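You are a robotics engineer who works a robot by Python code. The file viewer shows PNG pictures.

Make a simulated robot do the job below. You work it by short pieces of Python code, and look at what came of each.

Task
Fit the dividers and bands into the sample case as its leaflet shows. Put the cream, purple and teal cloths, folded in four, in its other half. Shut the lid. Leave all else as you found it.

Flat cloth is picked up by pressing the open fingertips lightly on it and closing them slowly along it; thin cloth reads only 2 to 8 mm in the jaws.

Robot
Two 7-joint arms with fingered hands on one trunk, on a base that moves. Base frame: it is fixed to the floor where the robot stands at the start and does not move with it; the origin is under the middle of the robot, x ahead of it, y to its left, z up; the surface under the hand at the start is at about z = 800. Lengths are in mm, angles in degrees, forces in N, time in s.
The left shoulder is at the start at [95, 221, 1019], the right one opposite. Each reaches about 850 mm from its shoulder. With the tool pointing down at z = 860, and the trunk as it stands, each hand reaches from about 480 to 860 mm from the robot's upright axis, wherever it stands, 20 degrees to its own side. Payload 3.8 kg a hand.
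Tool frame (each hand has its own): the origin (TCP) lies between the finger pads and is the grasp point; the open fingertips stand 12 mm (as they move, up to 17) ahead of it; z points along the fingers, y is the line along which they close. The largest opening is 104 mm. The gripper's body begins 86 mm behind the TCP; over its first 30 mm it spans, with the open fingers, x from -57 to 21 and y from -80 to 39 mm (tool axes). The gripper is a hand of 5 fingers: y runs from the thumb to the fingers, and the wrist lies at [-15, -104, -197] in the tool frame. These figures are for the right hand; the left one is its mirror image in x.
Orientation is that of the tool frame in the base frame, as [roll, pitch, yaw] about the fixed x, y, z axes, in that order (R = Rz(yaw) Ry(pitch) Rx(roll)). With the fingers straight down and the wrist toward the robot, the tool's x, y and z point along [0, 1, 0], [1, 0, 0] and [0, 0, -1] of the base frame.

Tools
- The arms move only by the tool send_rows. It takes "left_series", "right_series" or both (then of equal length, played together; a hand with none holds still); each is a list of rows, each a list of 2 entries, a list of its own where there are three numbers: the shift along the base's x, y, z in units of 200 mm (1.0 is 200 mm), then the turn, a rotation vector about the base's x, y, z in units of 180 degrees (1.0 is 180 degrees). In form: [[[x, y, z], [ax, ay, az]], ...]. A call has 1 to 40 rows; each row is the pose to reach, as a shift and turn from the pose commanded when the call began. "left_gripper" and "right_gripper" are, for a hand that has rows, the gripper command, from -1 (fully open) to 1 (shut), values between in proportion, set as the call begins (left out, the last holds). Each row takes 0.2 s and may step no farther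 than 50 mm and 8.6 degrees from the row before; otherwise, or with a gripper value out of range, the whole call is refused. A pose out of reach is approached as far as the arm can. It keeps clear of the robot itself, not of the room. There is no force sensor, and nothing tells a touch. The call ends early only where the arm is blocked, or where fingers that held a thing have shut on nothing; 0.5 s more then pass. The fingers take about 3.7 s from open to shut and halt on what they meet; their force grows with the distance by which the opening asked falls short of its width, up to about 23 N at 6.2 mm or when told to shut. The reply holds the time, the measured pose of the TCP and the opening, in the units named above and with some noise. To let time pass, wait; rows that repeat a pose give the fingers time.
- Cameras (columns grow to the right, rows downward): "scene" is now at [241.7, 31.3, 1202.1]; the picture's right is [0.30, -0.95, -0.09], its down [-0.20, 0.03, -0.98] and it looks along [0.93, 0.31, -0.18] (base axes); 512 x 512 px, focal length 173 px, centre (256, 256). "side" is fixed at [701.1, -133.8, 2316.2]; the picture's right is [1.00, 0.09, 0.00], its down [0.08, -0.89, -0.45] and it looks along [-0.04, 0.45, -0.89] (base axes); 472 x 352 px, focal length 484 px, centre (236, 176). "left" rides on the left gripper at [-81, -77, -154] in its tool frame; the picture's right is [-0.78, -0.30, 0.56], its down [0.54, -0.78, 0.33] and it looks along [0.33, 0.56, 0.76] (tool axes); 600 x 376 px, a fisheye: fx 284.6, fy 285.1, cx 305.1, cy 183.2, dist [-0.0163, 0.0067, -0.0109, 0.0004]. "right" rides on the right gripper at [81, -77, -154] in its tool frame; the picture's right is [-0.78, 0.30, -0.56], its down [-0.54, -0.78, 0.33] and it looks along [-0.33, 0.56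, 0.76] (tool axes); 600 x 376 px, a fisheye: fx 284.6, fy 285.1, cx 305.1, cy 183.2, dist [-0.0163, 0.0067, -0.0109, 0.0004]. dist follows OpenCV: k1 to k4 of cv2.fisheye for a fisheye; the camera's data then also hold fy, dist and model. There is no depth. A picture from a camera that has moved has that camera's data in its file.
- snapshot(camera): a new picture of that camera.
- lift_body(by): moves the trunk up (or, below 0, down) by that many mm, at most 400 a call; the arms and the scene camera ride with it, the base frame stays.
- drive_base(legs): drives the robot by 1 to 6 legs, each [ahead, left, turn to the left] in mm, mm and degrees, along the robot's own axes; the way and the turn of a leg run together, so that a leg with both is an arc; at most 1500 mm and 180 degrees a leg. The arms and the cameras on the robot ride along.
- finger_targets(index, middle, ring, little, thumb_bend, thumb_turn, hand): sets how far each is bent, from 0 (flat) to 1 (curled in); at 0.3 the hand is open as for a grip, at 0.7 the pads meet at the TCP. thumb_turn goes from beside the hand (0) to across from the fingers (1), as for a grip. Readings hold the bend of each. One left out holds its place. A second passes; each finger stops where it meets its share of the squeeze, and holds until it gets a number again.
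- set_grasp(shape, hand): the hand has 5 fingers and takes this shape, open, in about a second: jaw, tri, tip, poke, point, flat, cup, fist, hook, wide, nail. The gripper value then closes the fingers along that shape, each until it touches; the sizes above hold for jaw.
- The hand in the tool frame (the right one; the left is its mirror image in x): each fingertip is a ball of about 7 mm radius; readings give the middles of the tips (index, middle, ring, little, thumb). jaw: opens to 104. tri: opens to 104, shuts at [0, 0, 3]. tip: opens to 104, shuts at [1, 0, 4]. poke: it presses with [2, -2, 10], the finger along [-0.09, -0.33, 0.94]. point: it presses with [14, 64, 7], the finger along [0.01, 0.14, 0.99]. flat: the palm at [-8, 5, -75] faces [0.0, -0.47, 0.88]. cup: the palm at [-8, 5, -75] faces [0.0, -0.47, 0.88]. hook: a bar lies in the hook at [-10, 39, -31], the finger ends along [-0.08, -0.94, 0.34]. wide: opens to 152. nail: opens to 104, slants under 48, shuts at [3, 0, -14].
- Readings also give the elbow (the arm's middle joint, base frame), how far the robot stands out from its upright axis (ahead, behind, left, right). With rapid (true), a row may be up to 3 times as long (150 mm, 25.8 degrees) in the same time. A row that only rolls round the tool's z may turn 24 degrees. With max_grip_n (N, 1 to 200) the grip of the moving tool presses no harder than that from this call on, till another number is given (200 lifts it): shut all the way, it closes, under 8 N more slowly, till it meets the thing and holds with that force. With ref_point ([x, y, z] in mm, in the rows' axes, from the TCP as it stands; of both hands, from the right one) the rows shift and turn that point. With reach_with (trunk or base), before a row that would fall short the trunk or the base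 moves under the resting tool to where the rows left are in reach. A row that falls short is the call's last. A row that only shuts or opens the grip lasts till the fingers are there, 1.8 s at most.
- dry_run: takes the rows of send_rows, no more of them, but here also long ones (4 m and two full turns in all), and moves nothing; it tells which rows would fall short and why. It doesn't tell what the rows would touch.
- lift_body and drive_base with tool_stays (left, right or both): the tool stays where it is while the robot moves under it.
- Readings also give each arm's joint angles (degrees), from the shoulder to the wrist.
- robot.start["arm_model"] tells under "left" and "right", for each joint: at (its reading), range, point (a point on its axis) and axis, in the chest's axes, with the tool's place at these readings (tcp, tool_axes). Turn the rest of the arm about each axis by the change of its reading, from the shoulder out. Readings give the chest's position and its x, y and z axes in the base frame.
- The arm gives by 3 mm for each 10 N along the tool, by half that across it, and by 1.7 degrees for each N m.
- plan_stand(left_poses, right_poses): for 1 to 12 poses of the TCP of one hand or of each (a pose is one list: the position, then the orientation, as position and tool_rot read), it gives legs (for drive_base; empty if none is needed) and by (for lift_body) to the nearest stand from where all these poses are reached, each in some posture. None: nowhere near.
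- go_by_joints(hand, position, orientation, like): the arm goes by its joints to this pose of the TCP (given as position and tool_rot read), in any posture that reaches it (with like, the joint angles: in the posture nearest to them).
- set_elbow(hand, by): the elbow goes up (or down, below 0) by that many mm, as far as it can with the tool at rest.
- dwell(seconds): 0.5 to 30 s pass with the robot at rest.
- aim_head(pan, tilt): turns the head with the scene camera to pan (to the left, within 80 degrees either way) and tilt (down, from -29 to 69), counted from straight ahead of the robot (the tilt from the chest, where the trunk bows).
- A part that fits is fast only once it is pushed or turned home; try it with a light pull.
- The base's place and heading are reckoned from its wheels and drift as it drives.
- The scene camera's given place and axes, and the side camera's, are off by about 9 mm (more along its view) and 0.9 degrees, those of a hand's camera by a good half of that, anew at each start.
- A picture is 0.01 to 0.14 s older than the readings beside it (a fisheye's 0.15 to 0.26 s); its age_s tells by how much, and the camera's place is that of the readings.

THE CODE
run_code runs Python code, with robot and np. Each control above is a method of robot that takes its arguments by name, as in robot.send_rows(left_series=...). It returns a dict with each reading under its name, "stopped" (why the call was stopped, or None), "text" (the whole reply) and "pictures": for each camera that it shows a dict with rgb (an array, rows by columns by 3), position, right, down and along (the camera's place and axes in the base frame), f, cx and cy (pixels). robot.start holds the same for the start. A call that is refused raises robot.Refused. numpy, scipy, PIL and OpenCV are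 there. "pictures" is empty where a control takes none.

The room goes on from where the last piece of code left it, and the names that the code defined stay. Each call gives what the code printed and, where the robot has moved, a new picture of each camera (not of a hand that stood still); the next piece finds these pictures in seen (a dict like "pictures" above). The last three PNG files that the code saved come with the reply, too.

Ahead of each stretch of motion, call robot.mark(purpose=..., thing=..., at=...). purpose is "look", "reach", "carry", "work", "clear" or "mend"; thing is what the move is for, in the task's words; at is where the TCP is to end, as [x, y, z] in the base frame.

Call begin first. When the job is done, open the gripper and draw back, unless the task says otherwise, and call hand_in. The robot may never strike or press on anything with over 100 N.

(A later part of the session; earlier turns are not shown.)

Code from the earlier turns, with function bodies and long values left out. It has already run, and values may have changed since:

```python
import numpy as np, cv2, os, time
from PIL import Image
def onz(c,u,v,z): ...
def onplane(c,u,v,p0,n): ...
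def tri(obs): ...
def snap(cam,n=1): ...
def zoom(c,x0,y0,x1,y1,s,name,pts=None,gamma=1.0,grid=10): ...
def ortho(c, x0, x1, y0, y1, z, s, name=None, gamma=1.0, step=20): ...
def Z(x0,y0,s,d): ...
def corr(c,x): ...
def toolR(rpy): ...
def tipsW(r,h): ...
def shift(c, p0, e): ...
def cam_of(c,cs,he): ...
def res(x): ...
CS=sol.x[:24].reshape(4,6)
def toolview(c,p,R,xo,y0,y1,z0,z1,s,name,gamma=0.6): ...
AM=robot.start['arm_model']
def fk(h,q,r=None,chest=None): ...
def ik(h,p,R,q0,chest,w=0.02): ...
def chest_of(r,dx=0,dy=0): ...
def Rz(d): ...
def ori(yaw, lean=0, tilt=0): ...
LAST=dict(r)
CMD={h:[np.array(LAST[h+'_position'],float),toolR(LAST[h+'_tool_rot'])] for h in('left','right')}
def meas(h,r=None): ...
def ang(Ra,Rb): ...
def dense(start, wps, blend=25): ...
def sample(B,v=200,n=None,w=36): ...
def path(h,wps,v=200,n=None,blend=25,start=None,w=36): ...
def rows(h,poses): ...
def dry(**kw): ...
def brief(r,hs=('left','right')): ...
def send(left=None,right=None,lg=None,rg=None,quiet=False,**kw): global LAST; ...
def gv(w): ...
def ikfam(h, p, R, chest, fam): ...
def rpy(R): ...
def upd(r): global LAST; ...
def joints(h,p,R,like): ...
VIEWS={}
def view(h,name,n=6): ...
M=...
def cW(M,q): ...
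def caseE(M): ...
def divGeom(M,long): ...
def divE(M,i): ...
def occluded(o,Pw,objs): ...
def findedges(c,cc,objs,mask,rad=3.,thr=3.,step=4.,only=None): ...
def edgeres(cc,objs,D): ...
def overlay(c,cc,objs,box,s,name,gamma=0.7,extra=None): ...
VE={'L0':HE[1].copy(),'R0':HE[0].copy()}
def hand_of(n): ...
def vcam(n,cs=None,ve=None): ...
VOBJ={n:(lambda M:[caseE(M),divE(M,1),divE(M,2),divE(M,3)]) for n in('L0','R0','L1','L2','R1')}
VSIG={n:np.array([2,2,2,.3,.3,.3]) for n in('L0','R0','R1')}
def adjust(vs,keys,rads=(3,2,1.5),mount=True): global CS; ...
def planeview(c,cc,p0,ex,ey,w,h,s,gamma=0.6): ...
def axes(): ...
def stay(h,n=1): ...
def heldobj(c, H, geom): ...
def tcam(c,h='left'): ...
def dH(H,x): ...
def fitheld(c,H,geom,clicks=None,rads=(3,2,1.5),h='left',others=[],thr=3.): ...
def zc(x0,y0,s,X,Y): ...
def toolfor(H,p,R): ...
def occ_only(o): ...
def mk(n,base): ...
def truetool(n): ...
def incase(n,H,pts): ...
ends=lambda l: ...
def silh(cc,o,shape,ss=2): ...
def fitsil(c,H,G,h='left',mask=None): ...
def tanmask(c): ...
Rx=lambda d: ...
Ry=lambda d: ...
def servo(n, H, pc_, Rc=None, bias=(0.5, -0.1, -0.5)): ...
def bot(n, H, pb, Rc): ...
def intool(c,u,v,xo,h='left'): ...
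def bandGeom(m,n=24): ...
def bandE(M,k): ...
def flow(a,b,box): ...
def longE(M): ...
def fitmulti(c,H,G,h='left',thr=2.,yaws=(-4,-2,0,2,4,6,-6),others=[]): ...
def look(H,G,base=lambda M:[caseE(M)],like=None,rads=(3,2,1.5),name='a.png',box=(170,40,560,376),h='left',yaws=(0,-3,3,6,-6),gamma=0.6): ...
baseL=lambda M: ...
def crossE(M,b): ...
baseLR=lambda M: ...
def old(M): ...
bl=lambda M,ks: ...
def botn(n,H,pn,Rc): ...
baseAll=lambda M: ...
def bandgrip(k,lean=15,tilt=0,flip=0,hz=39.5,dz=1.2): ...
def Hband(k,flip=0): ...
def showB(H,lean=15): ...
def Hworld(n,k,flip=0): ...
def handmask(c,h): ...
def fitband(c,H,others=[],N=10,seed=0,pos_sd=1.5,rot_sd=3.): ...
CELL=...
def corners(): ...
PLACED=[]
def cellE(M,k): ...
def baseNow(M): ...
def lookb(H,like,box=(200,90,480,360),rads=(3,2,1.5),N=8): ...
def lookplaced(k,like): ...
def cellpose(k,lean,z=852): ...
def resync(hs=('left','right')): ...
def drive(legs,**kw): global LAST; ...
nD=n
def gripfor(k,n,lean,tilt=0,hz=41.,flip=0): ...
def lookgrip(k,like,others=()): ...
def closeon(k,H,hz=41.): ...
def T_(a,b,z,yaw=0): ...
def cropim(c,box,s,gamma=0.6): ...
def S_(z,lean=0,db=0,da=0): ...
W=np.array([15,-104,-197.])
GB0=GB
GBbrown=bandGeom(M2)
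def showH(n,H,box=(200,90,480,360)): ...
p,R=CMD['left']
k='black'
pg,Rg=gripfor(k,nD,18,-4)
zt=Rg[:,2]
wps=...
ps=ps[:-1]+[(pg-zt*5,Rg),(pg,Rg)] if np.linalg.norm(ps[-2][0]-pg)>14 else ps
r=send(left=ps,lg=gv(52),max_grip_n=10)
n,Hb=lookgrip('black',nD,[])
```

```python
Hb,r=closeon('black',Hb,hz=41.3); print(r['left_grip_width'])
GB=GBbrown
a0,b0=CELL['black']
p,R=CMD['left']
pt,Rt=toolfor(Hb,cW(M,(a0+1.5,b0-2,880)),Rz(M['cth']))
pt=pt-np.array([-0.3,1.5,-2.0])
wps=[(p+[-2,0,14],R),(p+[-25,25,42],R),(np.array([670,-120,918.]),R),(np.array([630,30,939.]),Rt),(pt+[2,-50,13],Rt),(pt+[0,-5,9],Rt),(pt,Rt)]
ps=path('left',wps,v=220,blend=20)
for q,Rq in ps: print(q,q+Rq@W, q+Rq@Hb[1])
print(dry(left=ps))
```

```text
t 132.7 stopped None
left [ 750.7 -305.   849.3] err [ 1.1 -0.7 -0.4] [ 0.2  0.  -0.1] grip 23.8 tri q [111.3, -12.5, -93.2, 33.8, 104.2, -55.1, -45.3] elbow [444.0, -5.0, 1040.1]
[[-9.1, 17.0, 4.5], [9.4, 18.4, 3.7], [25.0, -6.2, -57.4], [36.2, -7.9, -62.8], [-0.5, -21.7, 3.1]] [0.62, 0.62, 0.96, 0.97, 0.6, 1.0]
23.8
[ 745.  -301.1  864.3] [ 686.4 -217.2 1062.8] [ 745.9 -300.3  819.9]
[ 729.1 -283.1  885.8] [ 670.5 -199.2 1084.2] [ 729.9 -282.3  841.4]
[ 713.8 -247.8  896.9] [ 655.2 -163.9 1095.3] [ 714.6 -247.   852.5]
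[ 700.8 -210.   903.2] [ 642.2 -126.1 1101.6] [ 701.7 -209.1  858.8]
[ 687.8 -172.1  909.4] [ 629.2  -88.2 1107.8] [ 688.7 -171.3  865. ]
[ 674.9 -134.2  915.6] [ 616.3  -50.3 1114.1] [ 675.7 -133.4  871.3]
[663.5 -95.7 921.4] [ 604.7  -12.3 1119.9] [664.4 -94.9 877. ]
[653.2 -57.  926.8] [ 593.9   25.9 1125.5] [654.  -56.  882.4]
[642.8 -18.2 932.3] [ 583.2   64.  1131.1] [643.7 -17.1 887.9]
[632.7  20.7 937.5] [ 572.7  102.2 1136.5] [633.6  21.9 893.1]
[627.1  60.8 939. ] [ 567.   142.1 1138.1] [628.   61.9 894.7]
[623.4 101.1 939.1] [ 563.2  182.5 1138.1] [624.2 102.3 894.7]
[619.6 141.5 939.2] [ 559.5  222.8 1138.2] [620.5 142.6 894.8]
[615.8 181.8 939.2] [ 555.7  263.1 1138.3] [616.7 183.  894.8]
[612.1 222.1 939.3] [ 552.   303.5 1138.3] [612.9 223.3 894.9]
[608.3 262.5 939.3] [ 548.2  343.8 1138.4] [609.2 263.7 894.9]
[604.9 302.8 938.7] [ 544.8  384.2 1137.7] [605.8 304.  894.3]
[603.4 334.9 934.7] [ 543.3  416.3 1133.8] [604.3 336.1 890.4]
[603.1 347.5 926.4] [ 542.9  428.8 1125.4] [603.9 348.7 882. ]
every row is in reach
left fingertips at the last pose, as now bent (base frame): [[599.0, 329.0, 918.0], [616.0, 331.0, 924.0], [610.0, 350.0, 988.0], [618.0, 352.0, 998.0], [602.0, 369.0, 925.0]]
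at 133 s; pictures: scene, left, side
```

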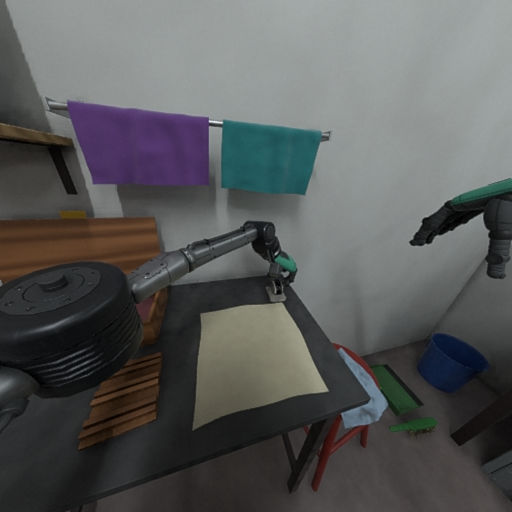

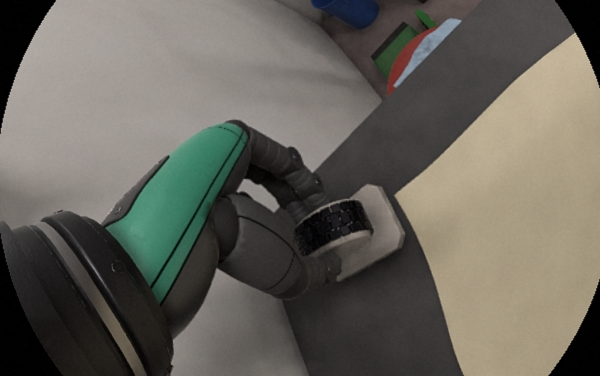

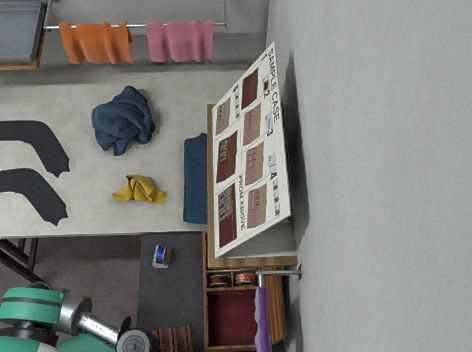

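```python
robot.mark(purpose='carry',thing='black band',at=list(pt-[0,0,55]))
r=send(left=ps)
n,Hb=lookb(Hb,[-0.3,1.5,-1.5,0,.4,0.1],rads=(4,3,2,1.5))
```

```text
t 137.0 stopped None
left [604.4 346.6 925.5] err [ 1.3 -0.9 -0.9] [-0.1  0.1 -0.1] grip 22.3 tri q [122.8, 82.5, -90.3, 77.9, 120.6, -86.3, -89.5] elbow [230.9, 372.9, 1040.0]
scores [2724, 2712, 2709, 2706, 2703, 2535, 2153, 1651]
band in tool: grip point [ 0.37 -1.82 41.17] turn [-2.29  0.77 -2.4 ]
L65 VE [-0.5   2.31 -1.34 -0.38  0.45 -0.03] base middle [-37.7  144.74 879.96] turn [ 1.65 -1.68 -1.65]
 left edge b [170.24 172.01] right edge b [117.47 119.24] ends a [ -0.35 -75.05] z [881.6  879.85 880.06 878.31 881.04 878.88]
at 137 s; pictures: scene, left, side, a.png
```

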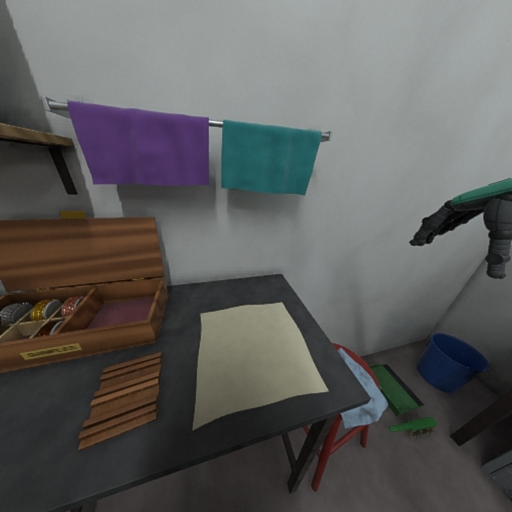

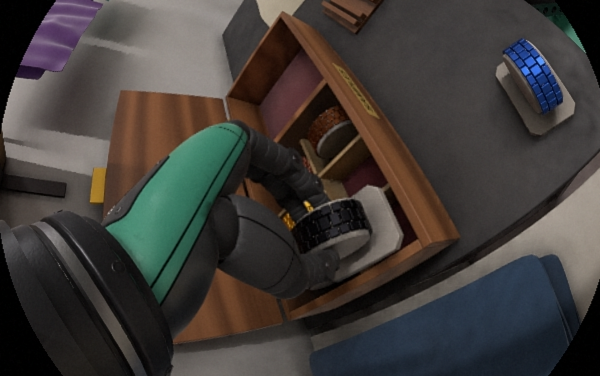

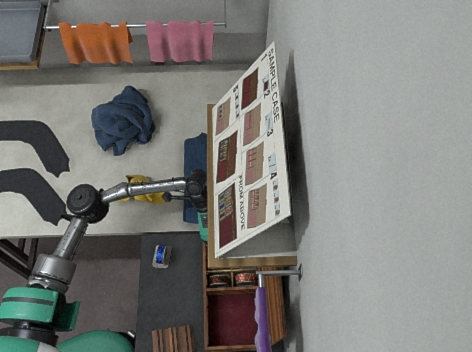

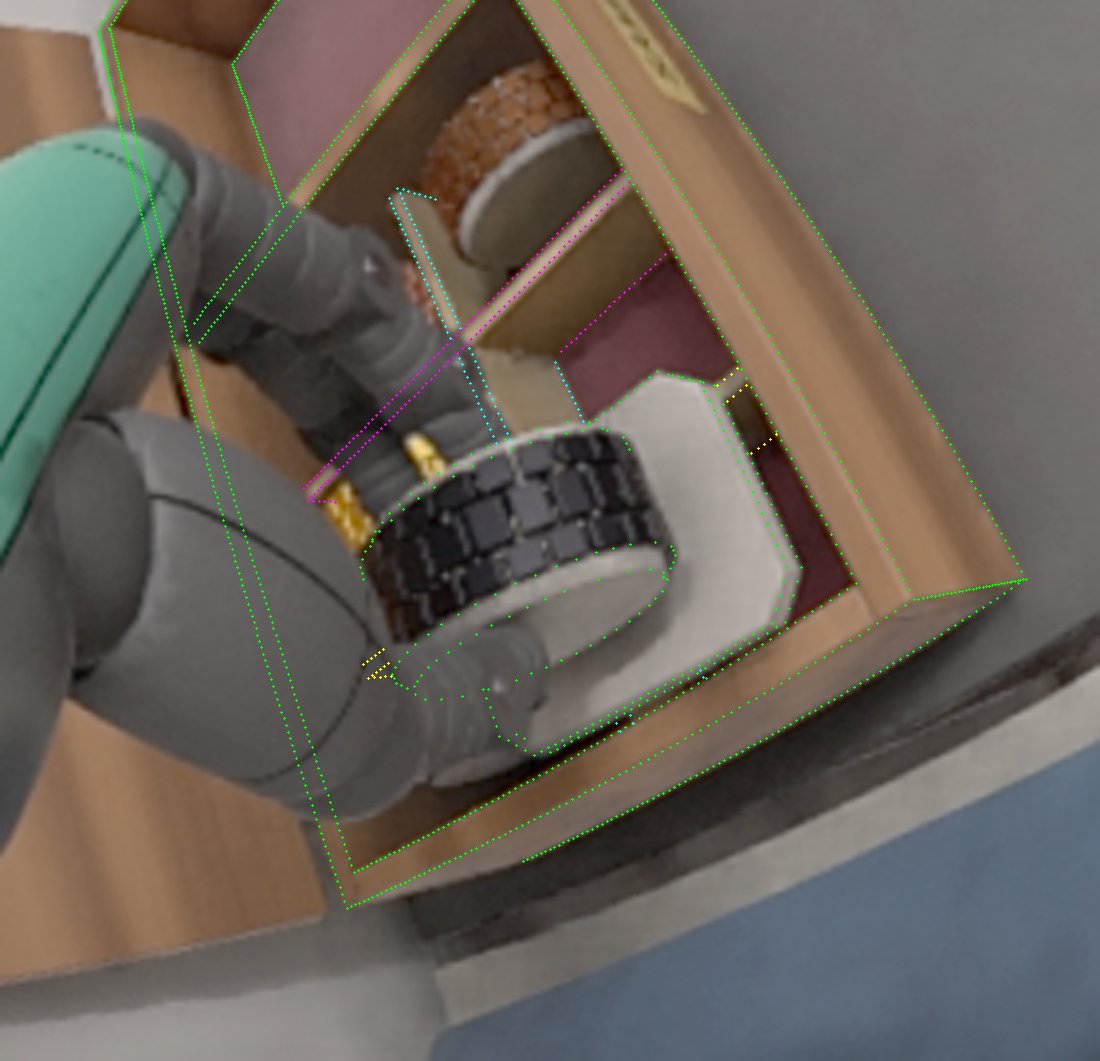

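```python
BI=(1.3,-.8,-.7)
ps=[S_(878,0,-2,1.5),S_(870,0,-1.8,1.3),S_(859,0,-1,0.8),S_(851,0,-0.2,0.2),S_(849,0,-0.1,0.1)]
r=send(left=ps)
H1=Hb
n,H2=lookb(Hb,n,N=4); showH(n,H1)
```

```text
t 138.5 stopped None
left [602.2 347.1 894.3] err [ 1.2 -0.7 -1.1] [ 0.  -0.2 -0.2] grip 20.4 tri q [119.0, 83.8, -91.2, 78.5, 122.5, -82.9, -90.2] elbow [226.1, 373.9, 1033.0]
scores [1188, 1095, 1089, 1081]
band in tool: grip point [ 1.12 -1.8  40.13] turn [-2.43 -1.89 -2.88]
L66 VE [-1.14  2.15 -0.19 -0.26  0.51 -0.01] base middle [-40.62 144.26 850.83] turn [ 0.07 -2.8  -0.67]
 left edge b [170.3  171.01] right edge b [117.5  118.21] ends a [ -3.29 -77.95] z [852.35 849.39 852.27 849.31 852.65 849.  ]
L66 VE [-1.14  2.15 -0.19 -0.26  0.51 -0.01] base middle [-41.74 144.33 849.79] turn [ 0.16 -0.15 -0.13]
 left edge b [170.67 170.81] right edge b [117.86 118.  ] ends a [ -4.36 -79.12] z [849.94 849.78 849.8  849.63 849.89 849.69]
at 138 s; pictures: scene, left, side, a.png
```

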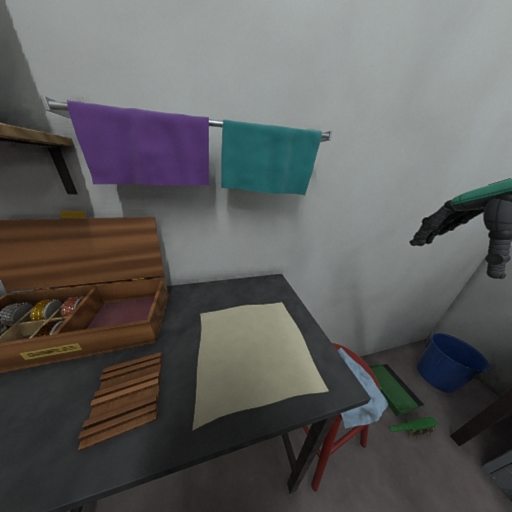

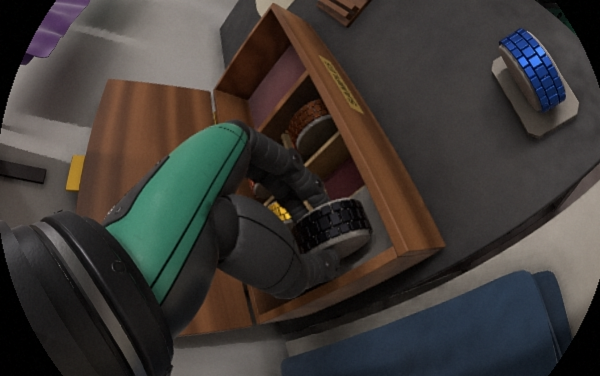

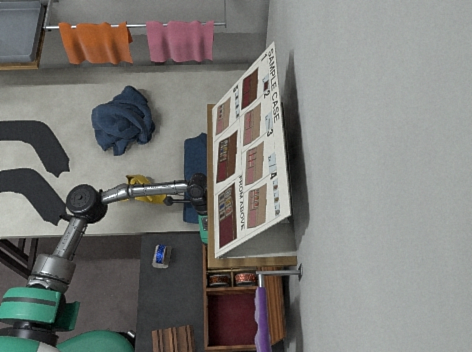

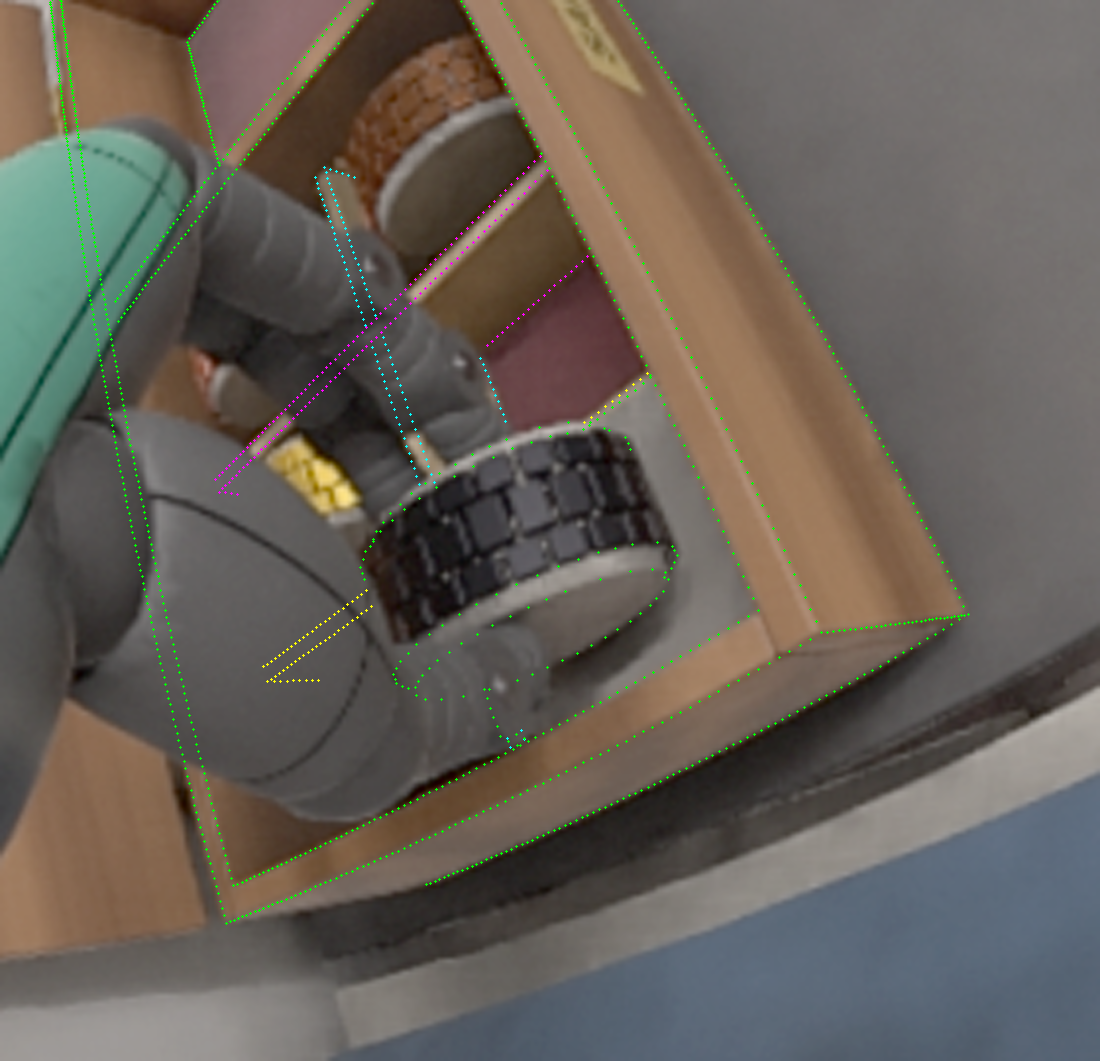

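```python
Hb=H1; VE[n][2]=-1.3; BI=(1.2,-.7,-1.0)
ps=[S_(843,-0.5,0,0),S_(837,-4.5,0,0),S_(831,-7.5,-0.2,0),S_(825.5,-10,-0.3,0)]
r=send(left=ps)
n,H2=lookb(Hb,n,N=1); showH(n,Hb); print(r['left_bend'],r['left_fingertips'])
```

```text
t 139.7 stopped None
left [603.8 339.4 870.4] err [ 1.1 -0.7 -0.6] [-0.1 -0.3  0. ] grip 20.2 tri q [117.8, 84.1, -91.8, 86.3, 112.3, -79.3, -85.2] elbow [224.9, 375.0, 1032.1]
scores [1620]
band in tool: grip point [ 1.49 -1.79 40.95] turn [-2.46 -3.35 -1.89]
L67 VE [-1.41  1.86 -0.78 -0.23  0.56  0.05] base middle [-39.6  143.54 826.6 ] turn [ 9.78 -4.41  0.08]
 left edge b [169.41 169.72] right edge b [117.36 117.67] ends a [ -2.33 -76.87] z [833.4  828.75 824.44 819.79 829.46 823.73]
L67 VE [-1.41  1.86 -0.78 -0.23  0.56  0.05] base middle [-41.42 143.67 826.38] turn [ 9.87 -0.25  0.02]
 left edge b [169.68 169.69] right edge b [117.65 117.66] ends a [ -4.04 -78.8 ] z [831.04 830.77 821.99 821.72 826.54 826.22]
[0.62, 0.62, 1.0, 1.0, 0.61, 1.0] [[-10.9, 17.2, 4.3], [8.9, 17.7, 4.2], [25.3, -3.7, -65.8], [36.1, -5.6, -70.6], [-0.2, -21.1, 3.1]]
at 140 s; pictures: scene, left, side, a.png
```

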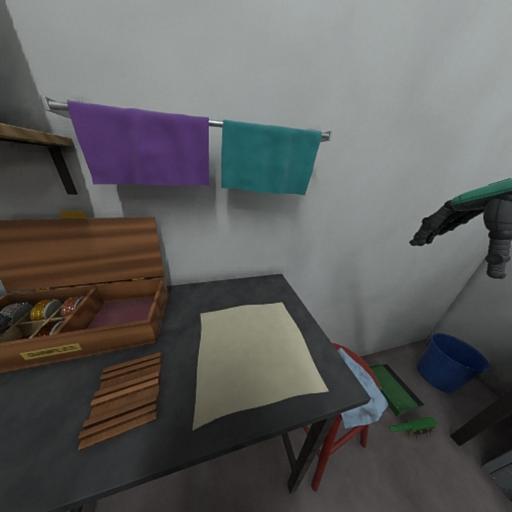

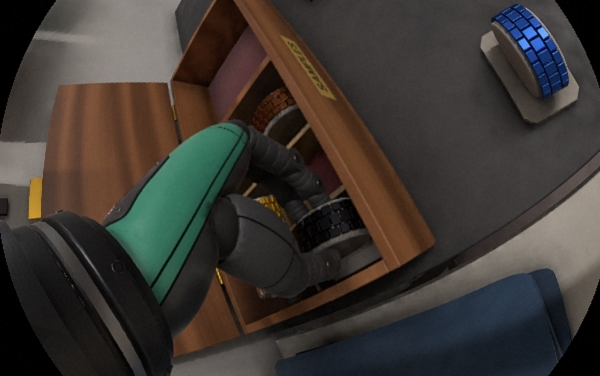

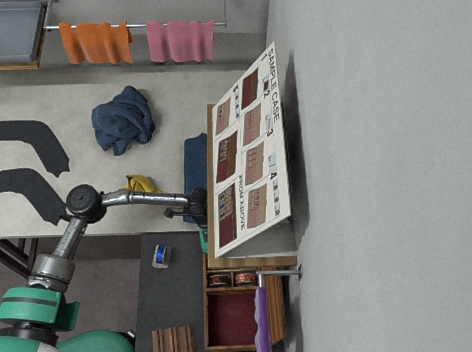

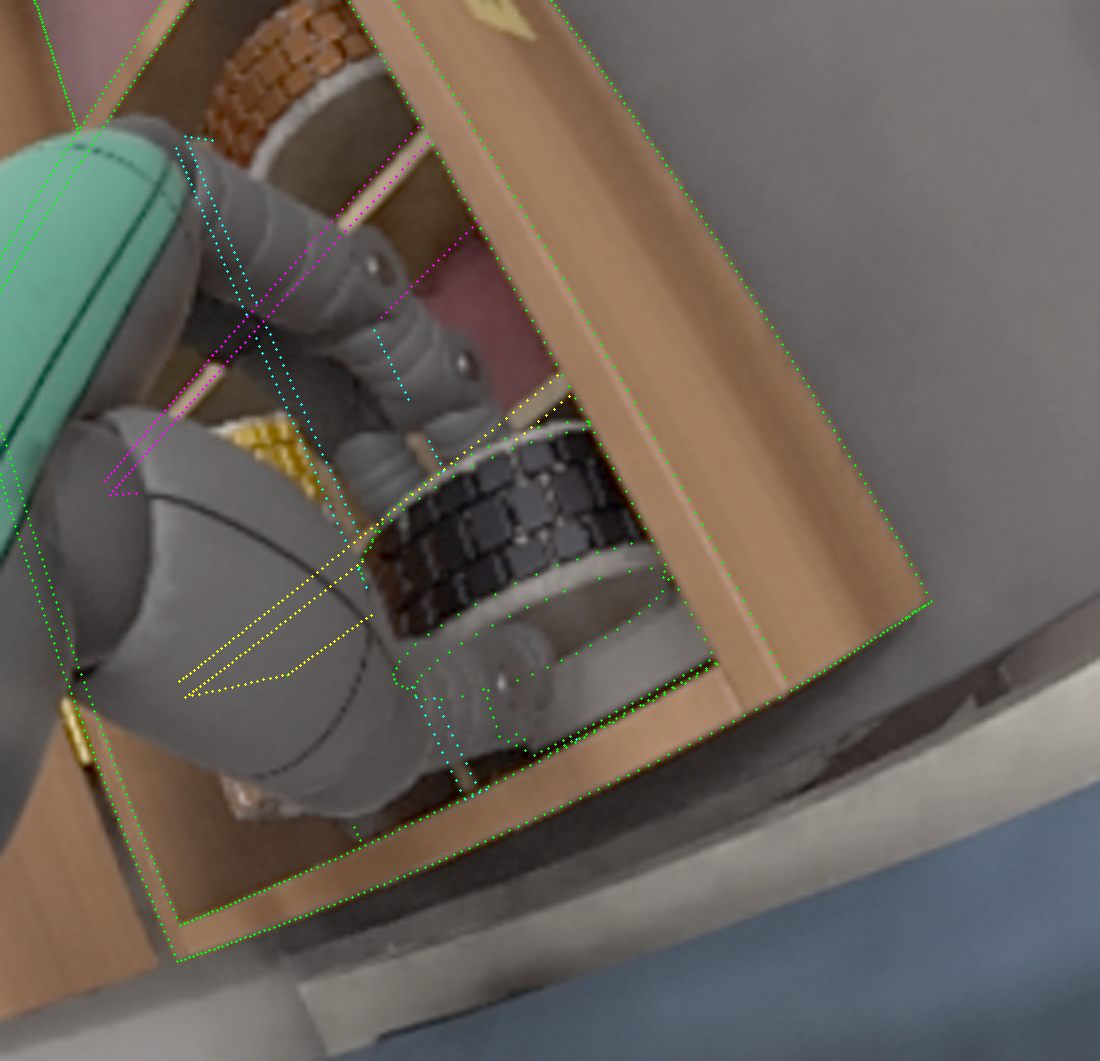

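```python
p,R=CMD['left']
robot.mark(purpose='clear',thing='black band',at=list(p+[-8,0,65]))
r=upd(robot.finger_targets(index=0.56,middle=0.56,hand='left')); print(r['left_bend'],r['left_fingertips'])
r=send(left=path('left',[(p+[0,-0.5,8],R),(p+[0,-1,25],R),(p+[-8,0,65],R)],v=110))
GB=GB0
nl=lookplaced('black','L65')
PLACED.append('black')
```

```text
[0.56, 0.57, 1.0, 1.0, 0.61, 1.0] [[-9.7, 23.2, 4.6], [8.1, 24.7, 3.9], [25.3, -3.7, -65.8], [35.8, -5.1, -70.8], [-0.1, -21.7, 4.3]]
t 142.1 stopped None
left [595.4 339.5 936.2] err [ 0.7 -0.6  0.2] [-0.1  0.1  0.1] grip 32.1 fingers q [122.1, 82.2, -85.9, 84.0, 111.5, -89.4, -81.6] elbow [232.1, 373.1, 1040.9]
{}
[[-1.18  1.11 -3.2  -0.01 -0.35 -0.21]
 [-6.13  3.26  2.44 -0.13 -0.13 -0.69]]
L68 [-0.31  1.47 -3.16 -0.23  0.42  0.07] 727 med 0.16
at 142 s; pictures: scene, left, side, a.png
```

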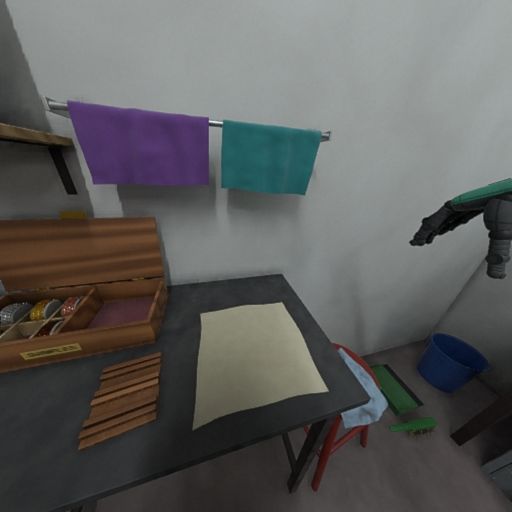

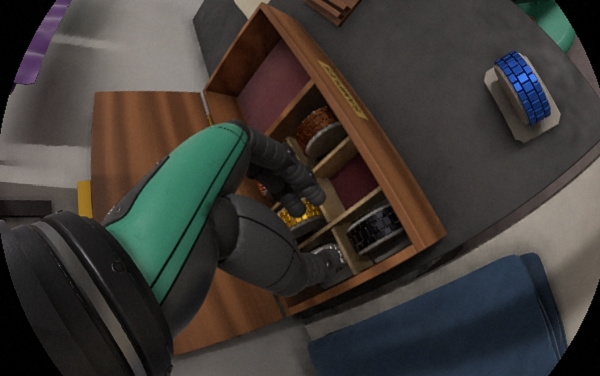

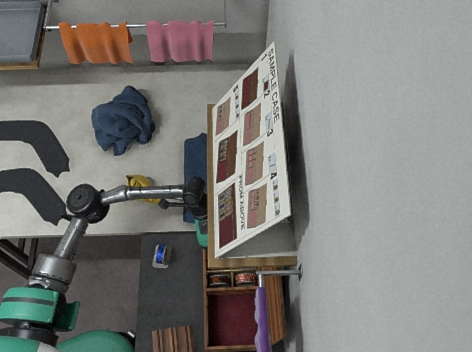

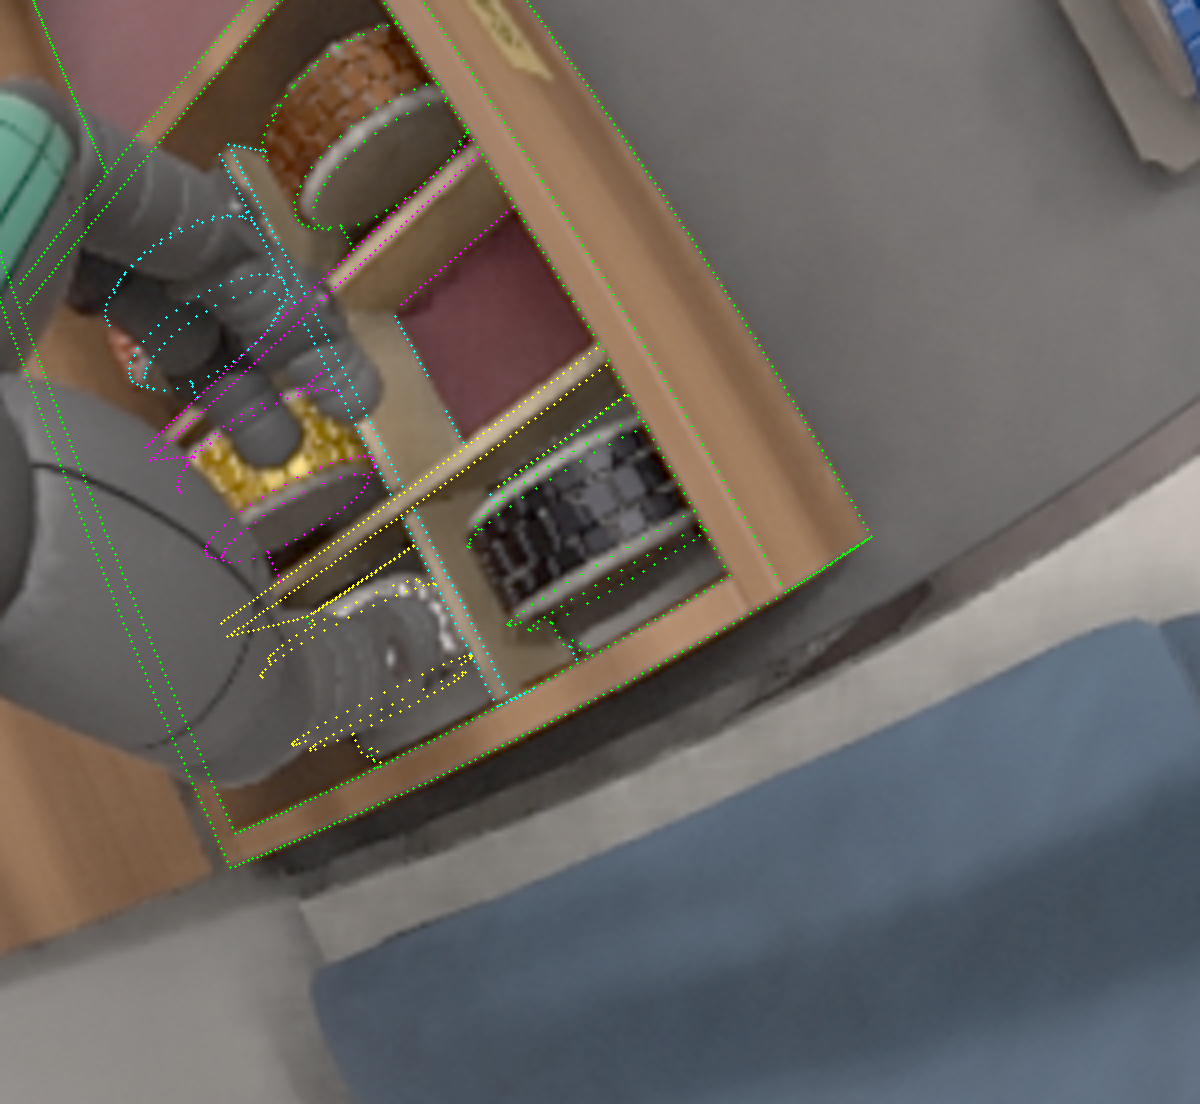

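```python
sc=corr(snap('scene',8),CS[0]); SC1=sc
ims=[ortho(sc,380,780,-400,0,805,1.5,step=50)]
for nn in ['L52','L58','L64']:
    cc=dict(vcam(nn)); cc['rgb']=VIEWS[nn]['rgb']; ims.append(ortho(cc,380,780,-400,0,805,1.5,step=50))
Image.fromarray(np.vstack([np.hstack(ims[:2]),np.hstack(ims[2:])])).save('a.png')
zoom(sc,30,80,350,220,4,'b.png',gamma=0.7)
```

```text
at 142 s; pictures: a.png, b.png
```

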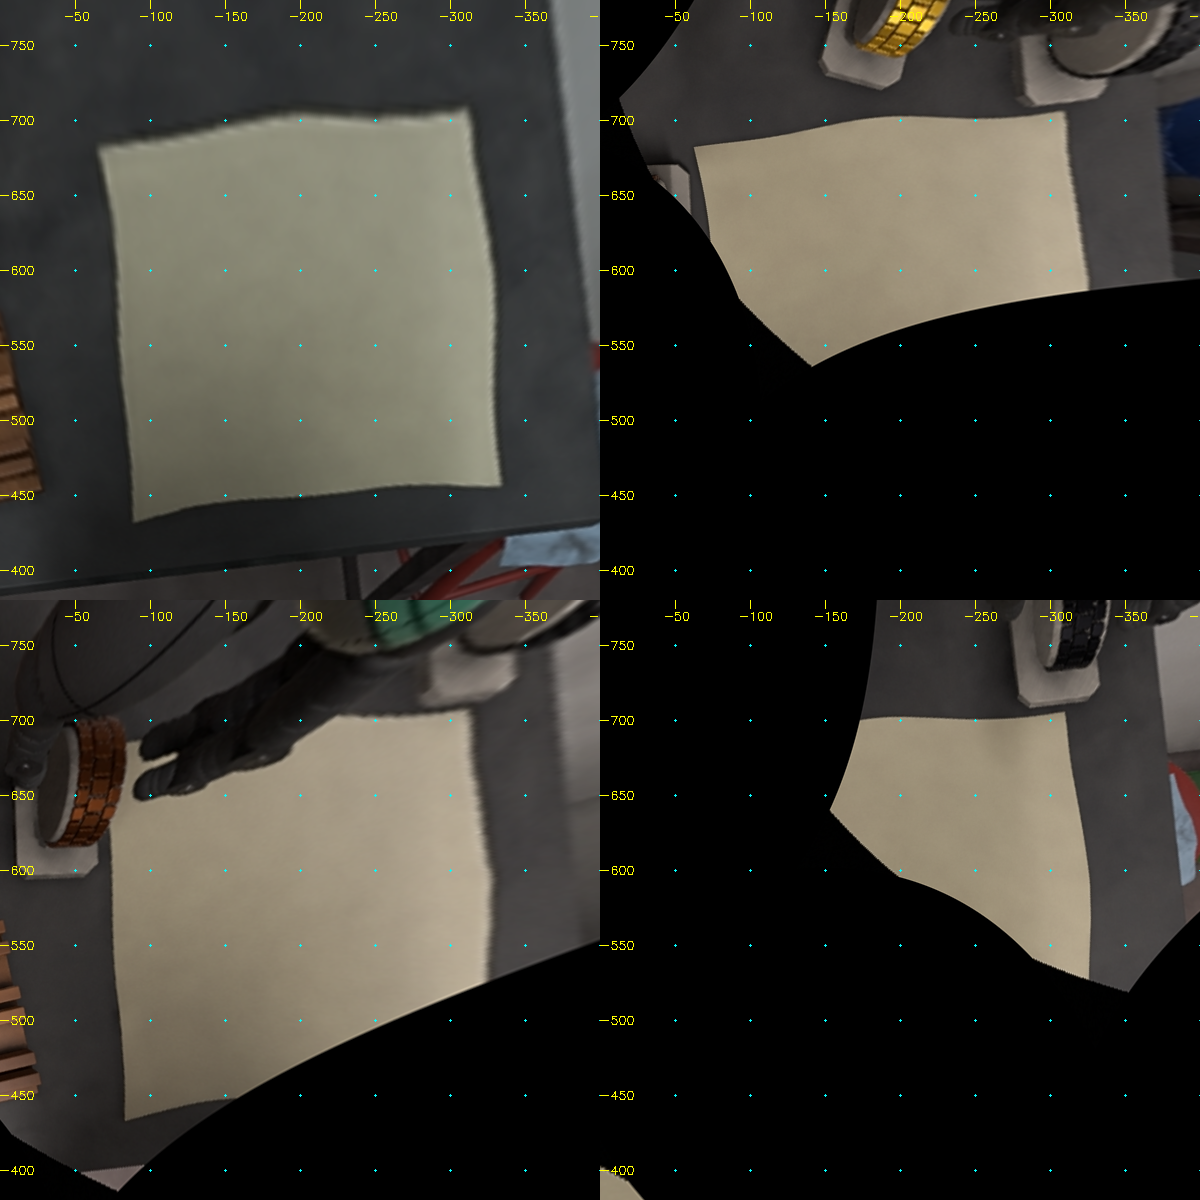

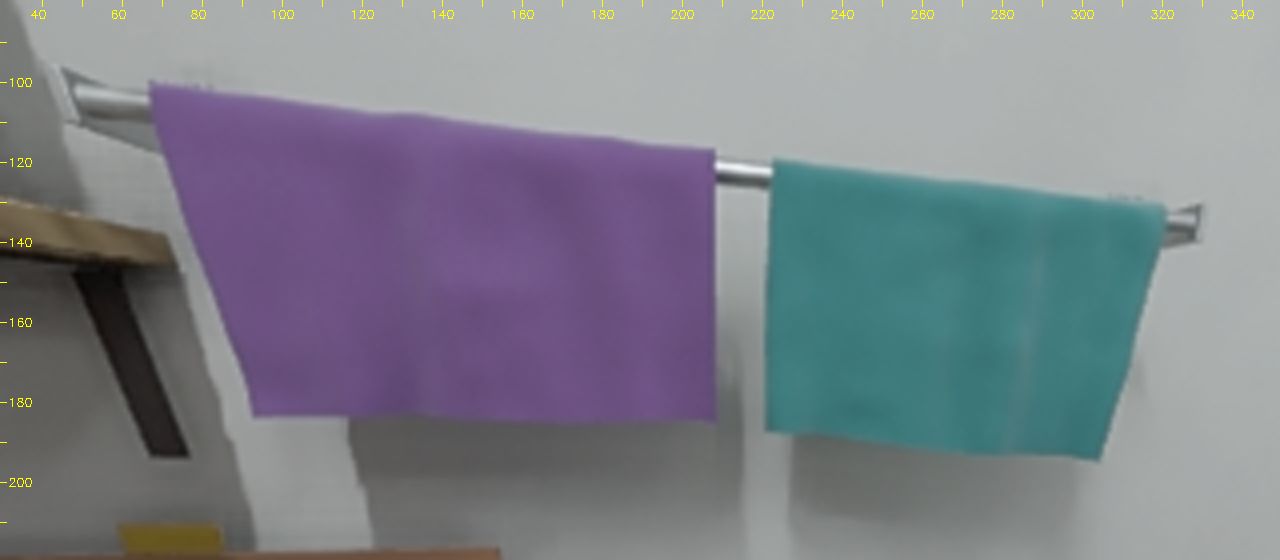

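```python
import io,contextlib
for nn in ['L65','L66','L67','L68']:
    VOBJ[nn+'b']=lambda M:bl(M,['blue']); VIEWS[nn+'b']=VIEWS[nn]; VE[nn+'b']=VE[nn].copy(); VSIG[nn+'b']=np.array([.3,.3,.3,.05,.05,.05])
c=VIEWS['L67']; overlay(c,vcam('L67'),bl(M,['blue']),(460,0,600,140),6,'a.png',gamma=0.6)
q0=np.array(LAST['left_joint angles'])
print(AM['left']['range'])
for flip in (0,-180):
  for lean in (-10,0,10,15):
    for tilt in (0,):
        pg,Rg=gripfor('blue',nD,lean,tilt,flip=flip)
        p,R=CMD['left']; mid=(0.5*(p+pg)+[0,0,35],ori((-82+(-3+flip))/2,lean))
        ps=path('left',[mid,(pg+[0,0,55],Rg),(pg,Rg)],v=200)
        q=q0.copy(); worst=0
        for pp,RR in ps: q,e=ik('left',pp,RR,q,chest_of(LAST)); worst=max(worst,e)
        print(flip,lean,np.round(q),round(worst,1),dry(left=ps)[:150].replace('\n',' | '))
```

```text
[[-66.0, 170.0], [-23.0, 147.0], [-147.0, 147.0], [2.0, 144.0], [-164.0, 164.0], [-115.0, 115.0], [-172.0, 172.0]]
0 -10 [113. 131. -89. 130. 102. -60.  -3.] 0.0 every row is in reach | left fingertips at the last pose, as now bent (base frame): [[450.0, 295.0, 847.0], [451.0, 313.0, 845.0], [423.0, 341.0, 910.0]
0 0 [113. 132. -88. 137.  91. -60.   2.] 0.0 every row is in reach | left fingertips at the last pose, as now bent (base frame): [[450.0, 296.0, 846.0], [451.0, 314.0, 847.0], [423.0, 329.0, 916.0]
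0 10 [113. 132. -88. 143.  78. -61.   8.] 0.0 every row is in reach | left fingertips at the last pose, as now bent (base frame): [[450.0, 296.0, 844.0], [451.0, 314.0, 848.0], [422.0, 317.0, 919.0]
0 15 [ 67. 140. -61. 144.  82. -34.  18.] 7.4 left hand would fall short: row 14, 15 (row 14: joint 4 at its end (1 is at the shoulder); short by 20.0 mm and 0.0 degrees; the last pose is in reach
-180 -10 [ 158.   73. -147.  109.  108. -115. -149.] 60.1 left hand would fall short: row 9, 10, 11, 12, 13, 14, 15, 16, 17, 18, 19 (row 9: joint 3, 6 at its end (1 is at the shoulder); short by 3.0 mm and 2.
-180 0 [ 159.   76. -147.  105.  112. -115. -158.] 63.2 left hand would fall short: row 10, 11, 12, 13, 14, 15, 16, 17, 18 (row 10: joint 3, 6 at its end (1 is at the shoulder); short by 12.0 mm and 7.0 deg
-180 10 [ 158.   78. -147.  100.  116. -115. -166.] 66.1 left hand would fall short: row 10, 11, 12, 13, 14, 15, 16, 17, 18 (row 10: joint 3, 6 at its end (1 is at the shoulder); short by 6.0 mm and 3.0 degr
-180 15 [ 158.   79. -147.   98.  118. -115. -170.] 67.9 left hand would fall short: row 10, 11, 12, 13, 14, 15, 16, 17, 18 (row 10: joint 1, 3, 6 at its end (1 is at the shoulder); short by 3.0 mm and 2.0 d
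at 142 s; pictures: scene, side, a.png
```

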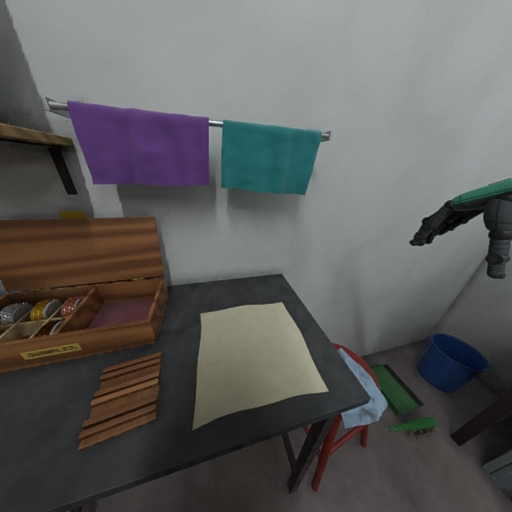

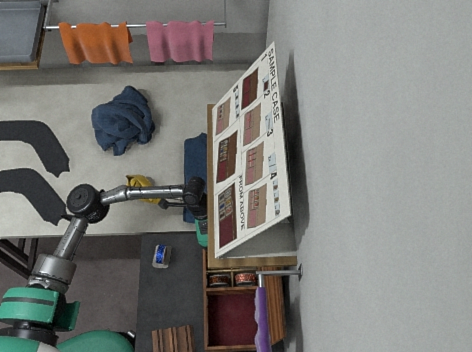

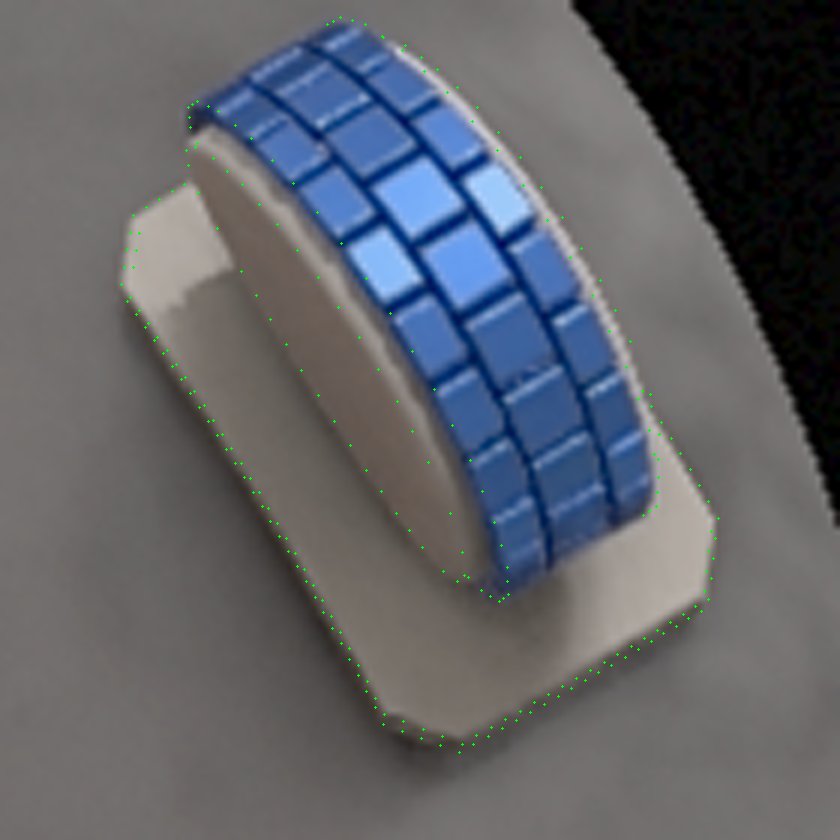

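```python
pg,Rg=gripfor('blue',nD,5,0)
p,R=CMD['left']
wps=[(np.array([510,322,925.]),ori(-42,10,-6)),(pg+[4,0,55],Rg),(pg+[0,0,30],Rg),(pg+[0,0,5],Rg)]
ps=path('left',wps,v=200,w=40)+[(pg,Rg)]
q=np.array(LAST['left_joint angles'])
for pp,RR in ps:
    q,e=ik('left',pp,RR,q,chest_of(LAST)); print(pp,np.round(q),fk('left',q,LAST)[2][3])
print(dry(left=ps)[:100])
robot.mark(purpose='reach',thing='blue band',at=list(pg))
r=send(left=ps,lg=gv(50),max_grip_n=10)
n,Hb=lookgrip('blue',nD,[])
```

```text
[588.3 338.7 935.2] [120.  84. -84.  87. 111. -88. -78.] [ 222.9  374.8 1038.2]
[575.6 336.  933.5] [118.  88. -81.  91. 110. -86. -71.] [ 206.5  377.7 1034.1]
[559.7 332.6 931.5] [115.  92. -79.  96. 109. -84. -62.] [ 185.9  380.  1030.6]
[543.7 329.2 929.4] [113.  96. -76. 101. 109. -81. -54.] [ 165.1  380.7 1028.9]
[527.8 325.8 927.3] [111. 100. -74. 106. 108. -79. -46.] [ 144.2  379.9 1028.7]
[511.8 322.4 925.1] [109. 104. -73. 111. 107. -77. -37.] [ 123.   377.6 1029.8]
[495.7 318.9 921.6] [107. 109. -72. 116. 105. -73. -29.] [  98.4  372.8 1031.1]
[479.6 315.4 917.8] [107. 114. -72. 122. 103. -70. -21.] [  73.8  365.8 1031.8]
[463.4 312.  914. ] [107. 119. -73. 127. 100. -68. -12.] [  50.8  357.2 1030.3]
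[447.3 308.5 910.1] [110. 123. -74. 132.  97. -68.  -4.] [  30.1  347.5 1024.3]
[430.3 305.  901.2] [113. 128. -77. 137.  92. -68.   4.] [  10.1  335.8 1011.7]
[424.5 304.4 871.1] [114. 131. -84. 139.  87. -64.   5.] [  -2.1  327.3 1004.3]
[424.4 304.4 855.7] [113. 132. -87. 140.  85. -62.   5.] [  -5.1  325.2 1004.9]
[424.4 304.4 850.7] [113. 132. -87. 140.  85. -61.   5.] [  -6.1  324.6 1006.7]
every row is in reach
left fingertips at the last pose, as now bent (base frame): [[450.0, 296.0, 84
t 145.2 stopped None
left [425.6 303.9 850.1] err [ 1.2 -0.5 -0.6] [-0.2  0.2 -0.1] grip 49.0 tri q [124.8, 131.6, -94.5, 139.6, 81.6, -68.1, 4.0] elbow [3.0, 325.0, 967.0]
L69 VE [-1.64, 2.5, 2.75, 0.01, 0.03, 0.12]
band in tool: grip point [ 1.32  1.2  45.47] turn [ -0.23 -10.2    0.01]
at 145 s; pictures: scene, left, side, a.png
```

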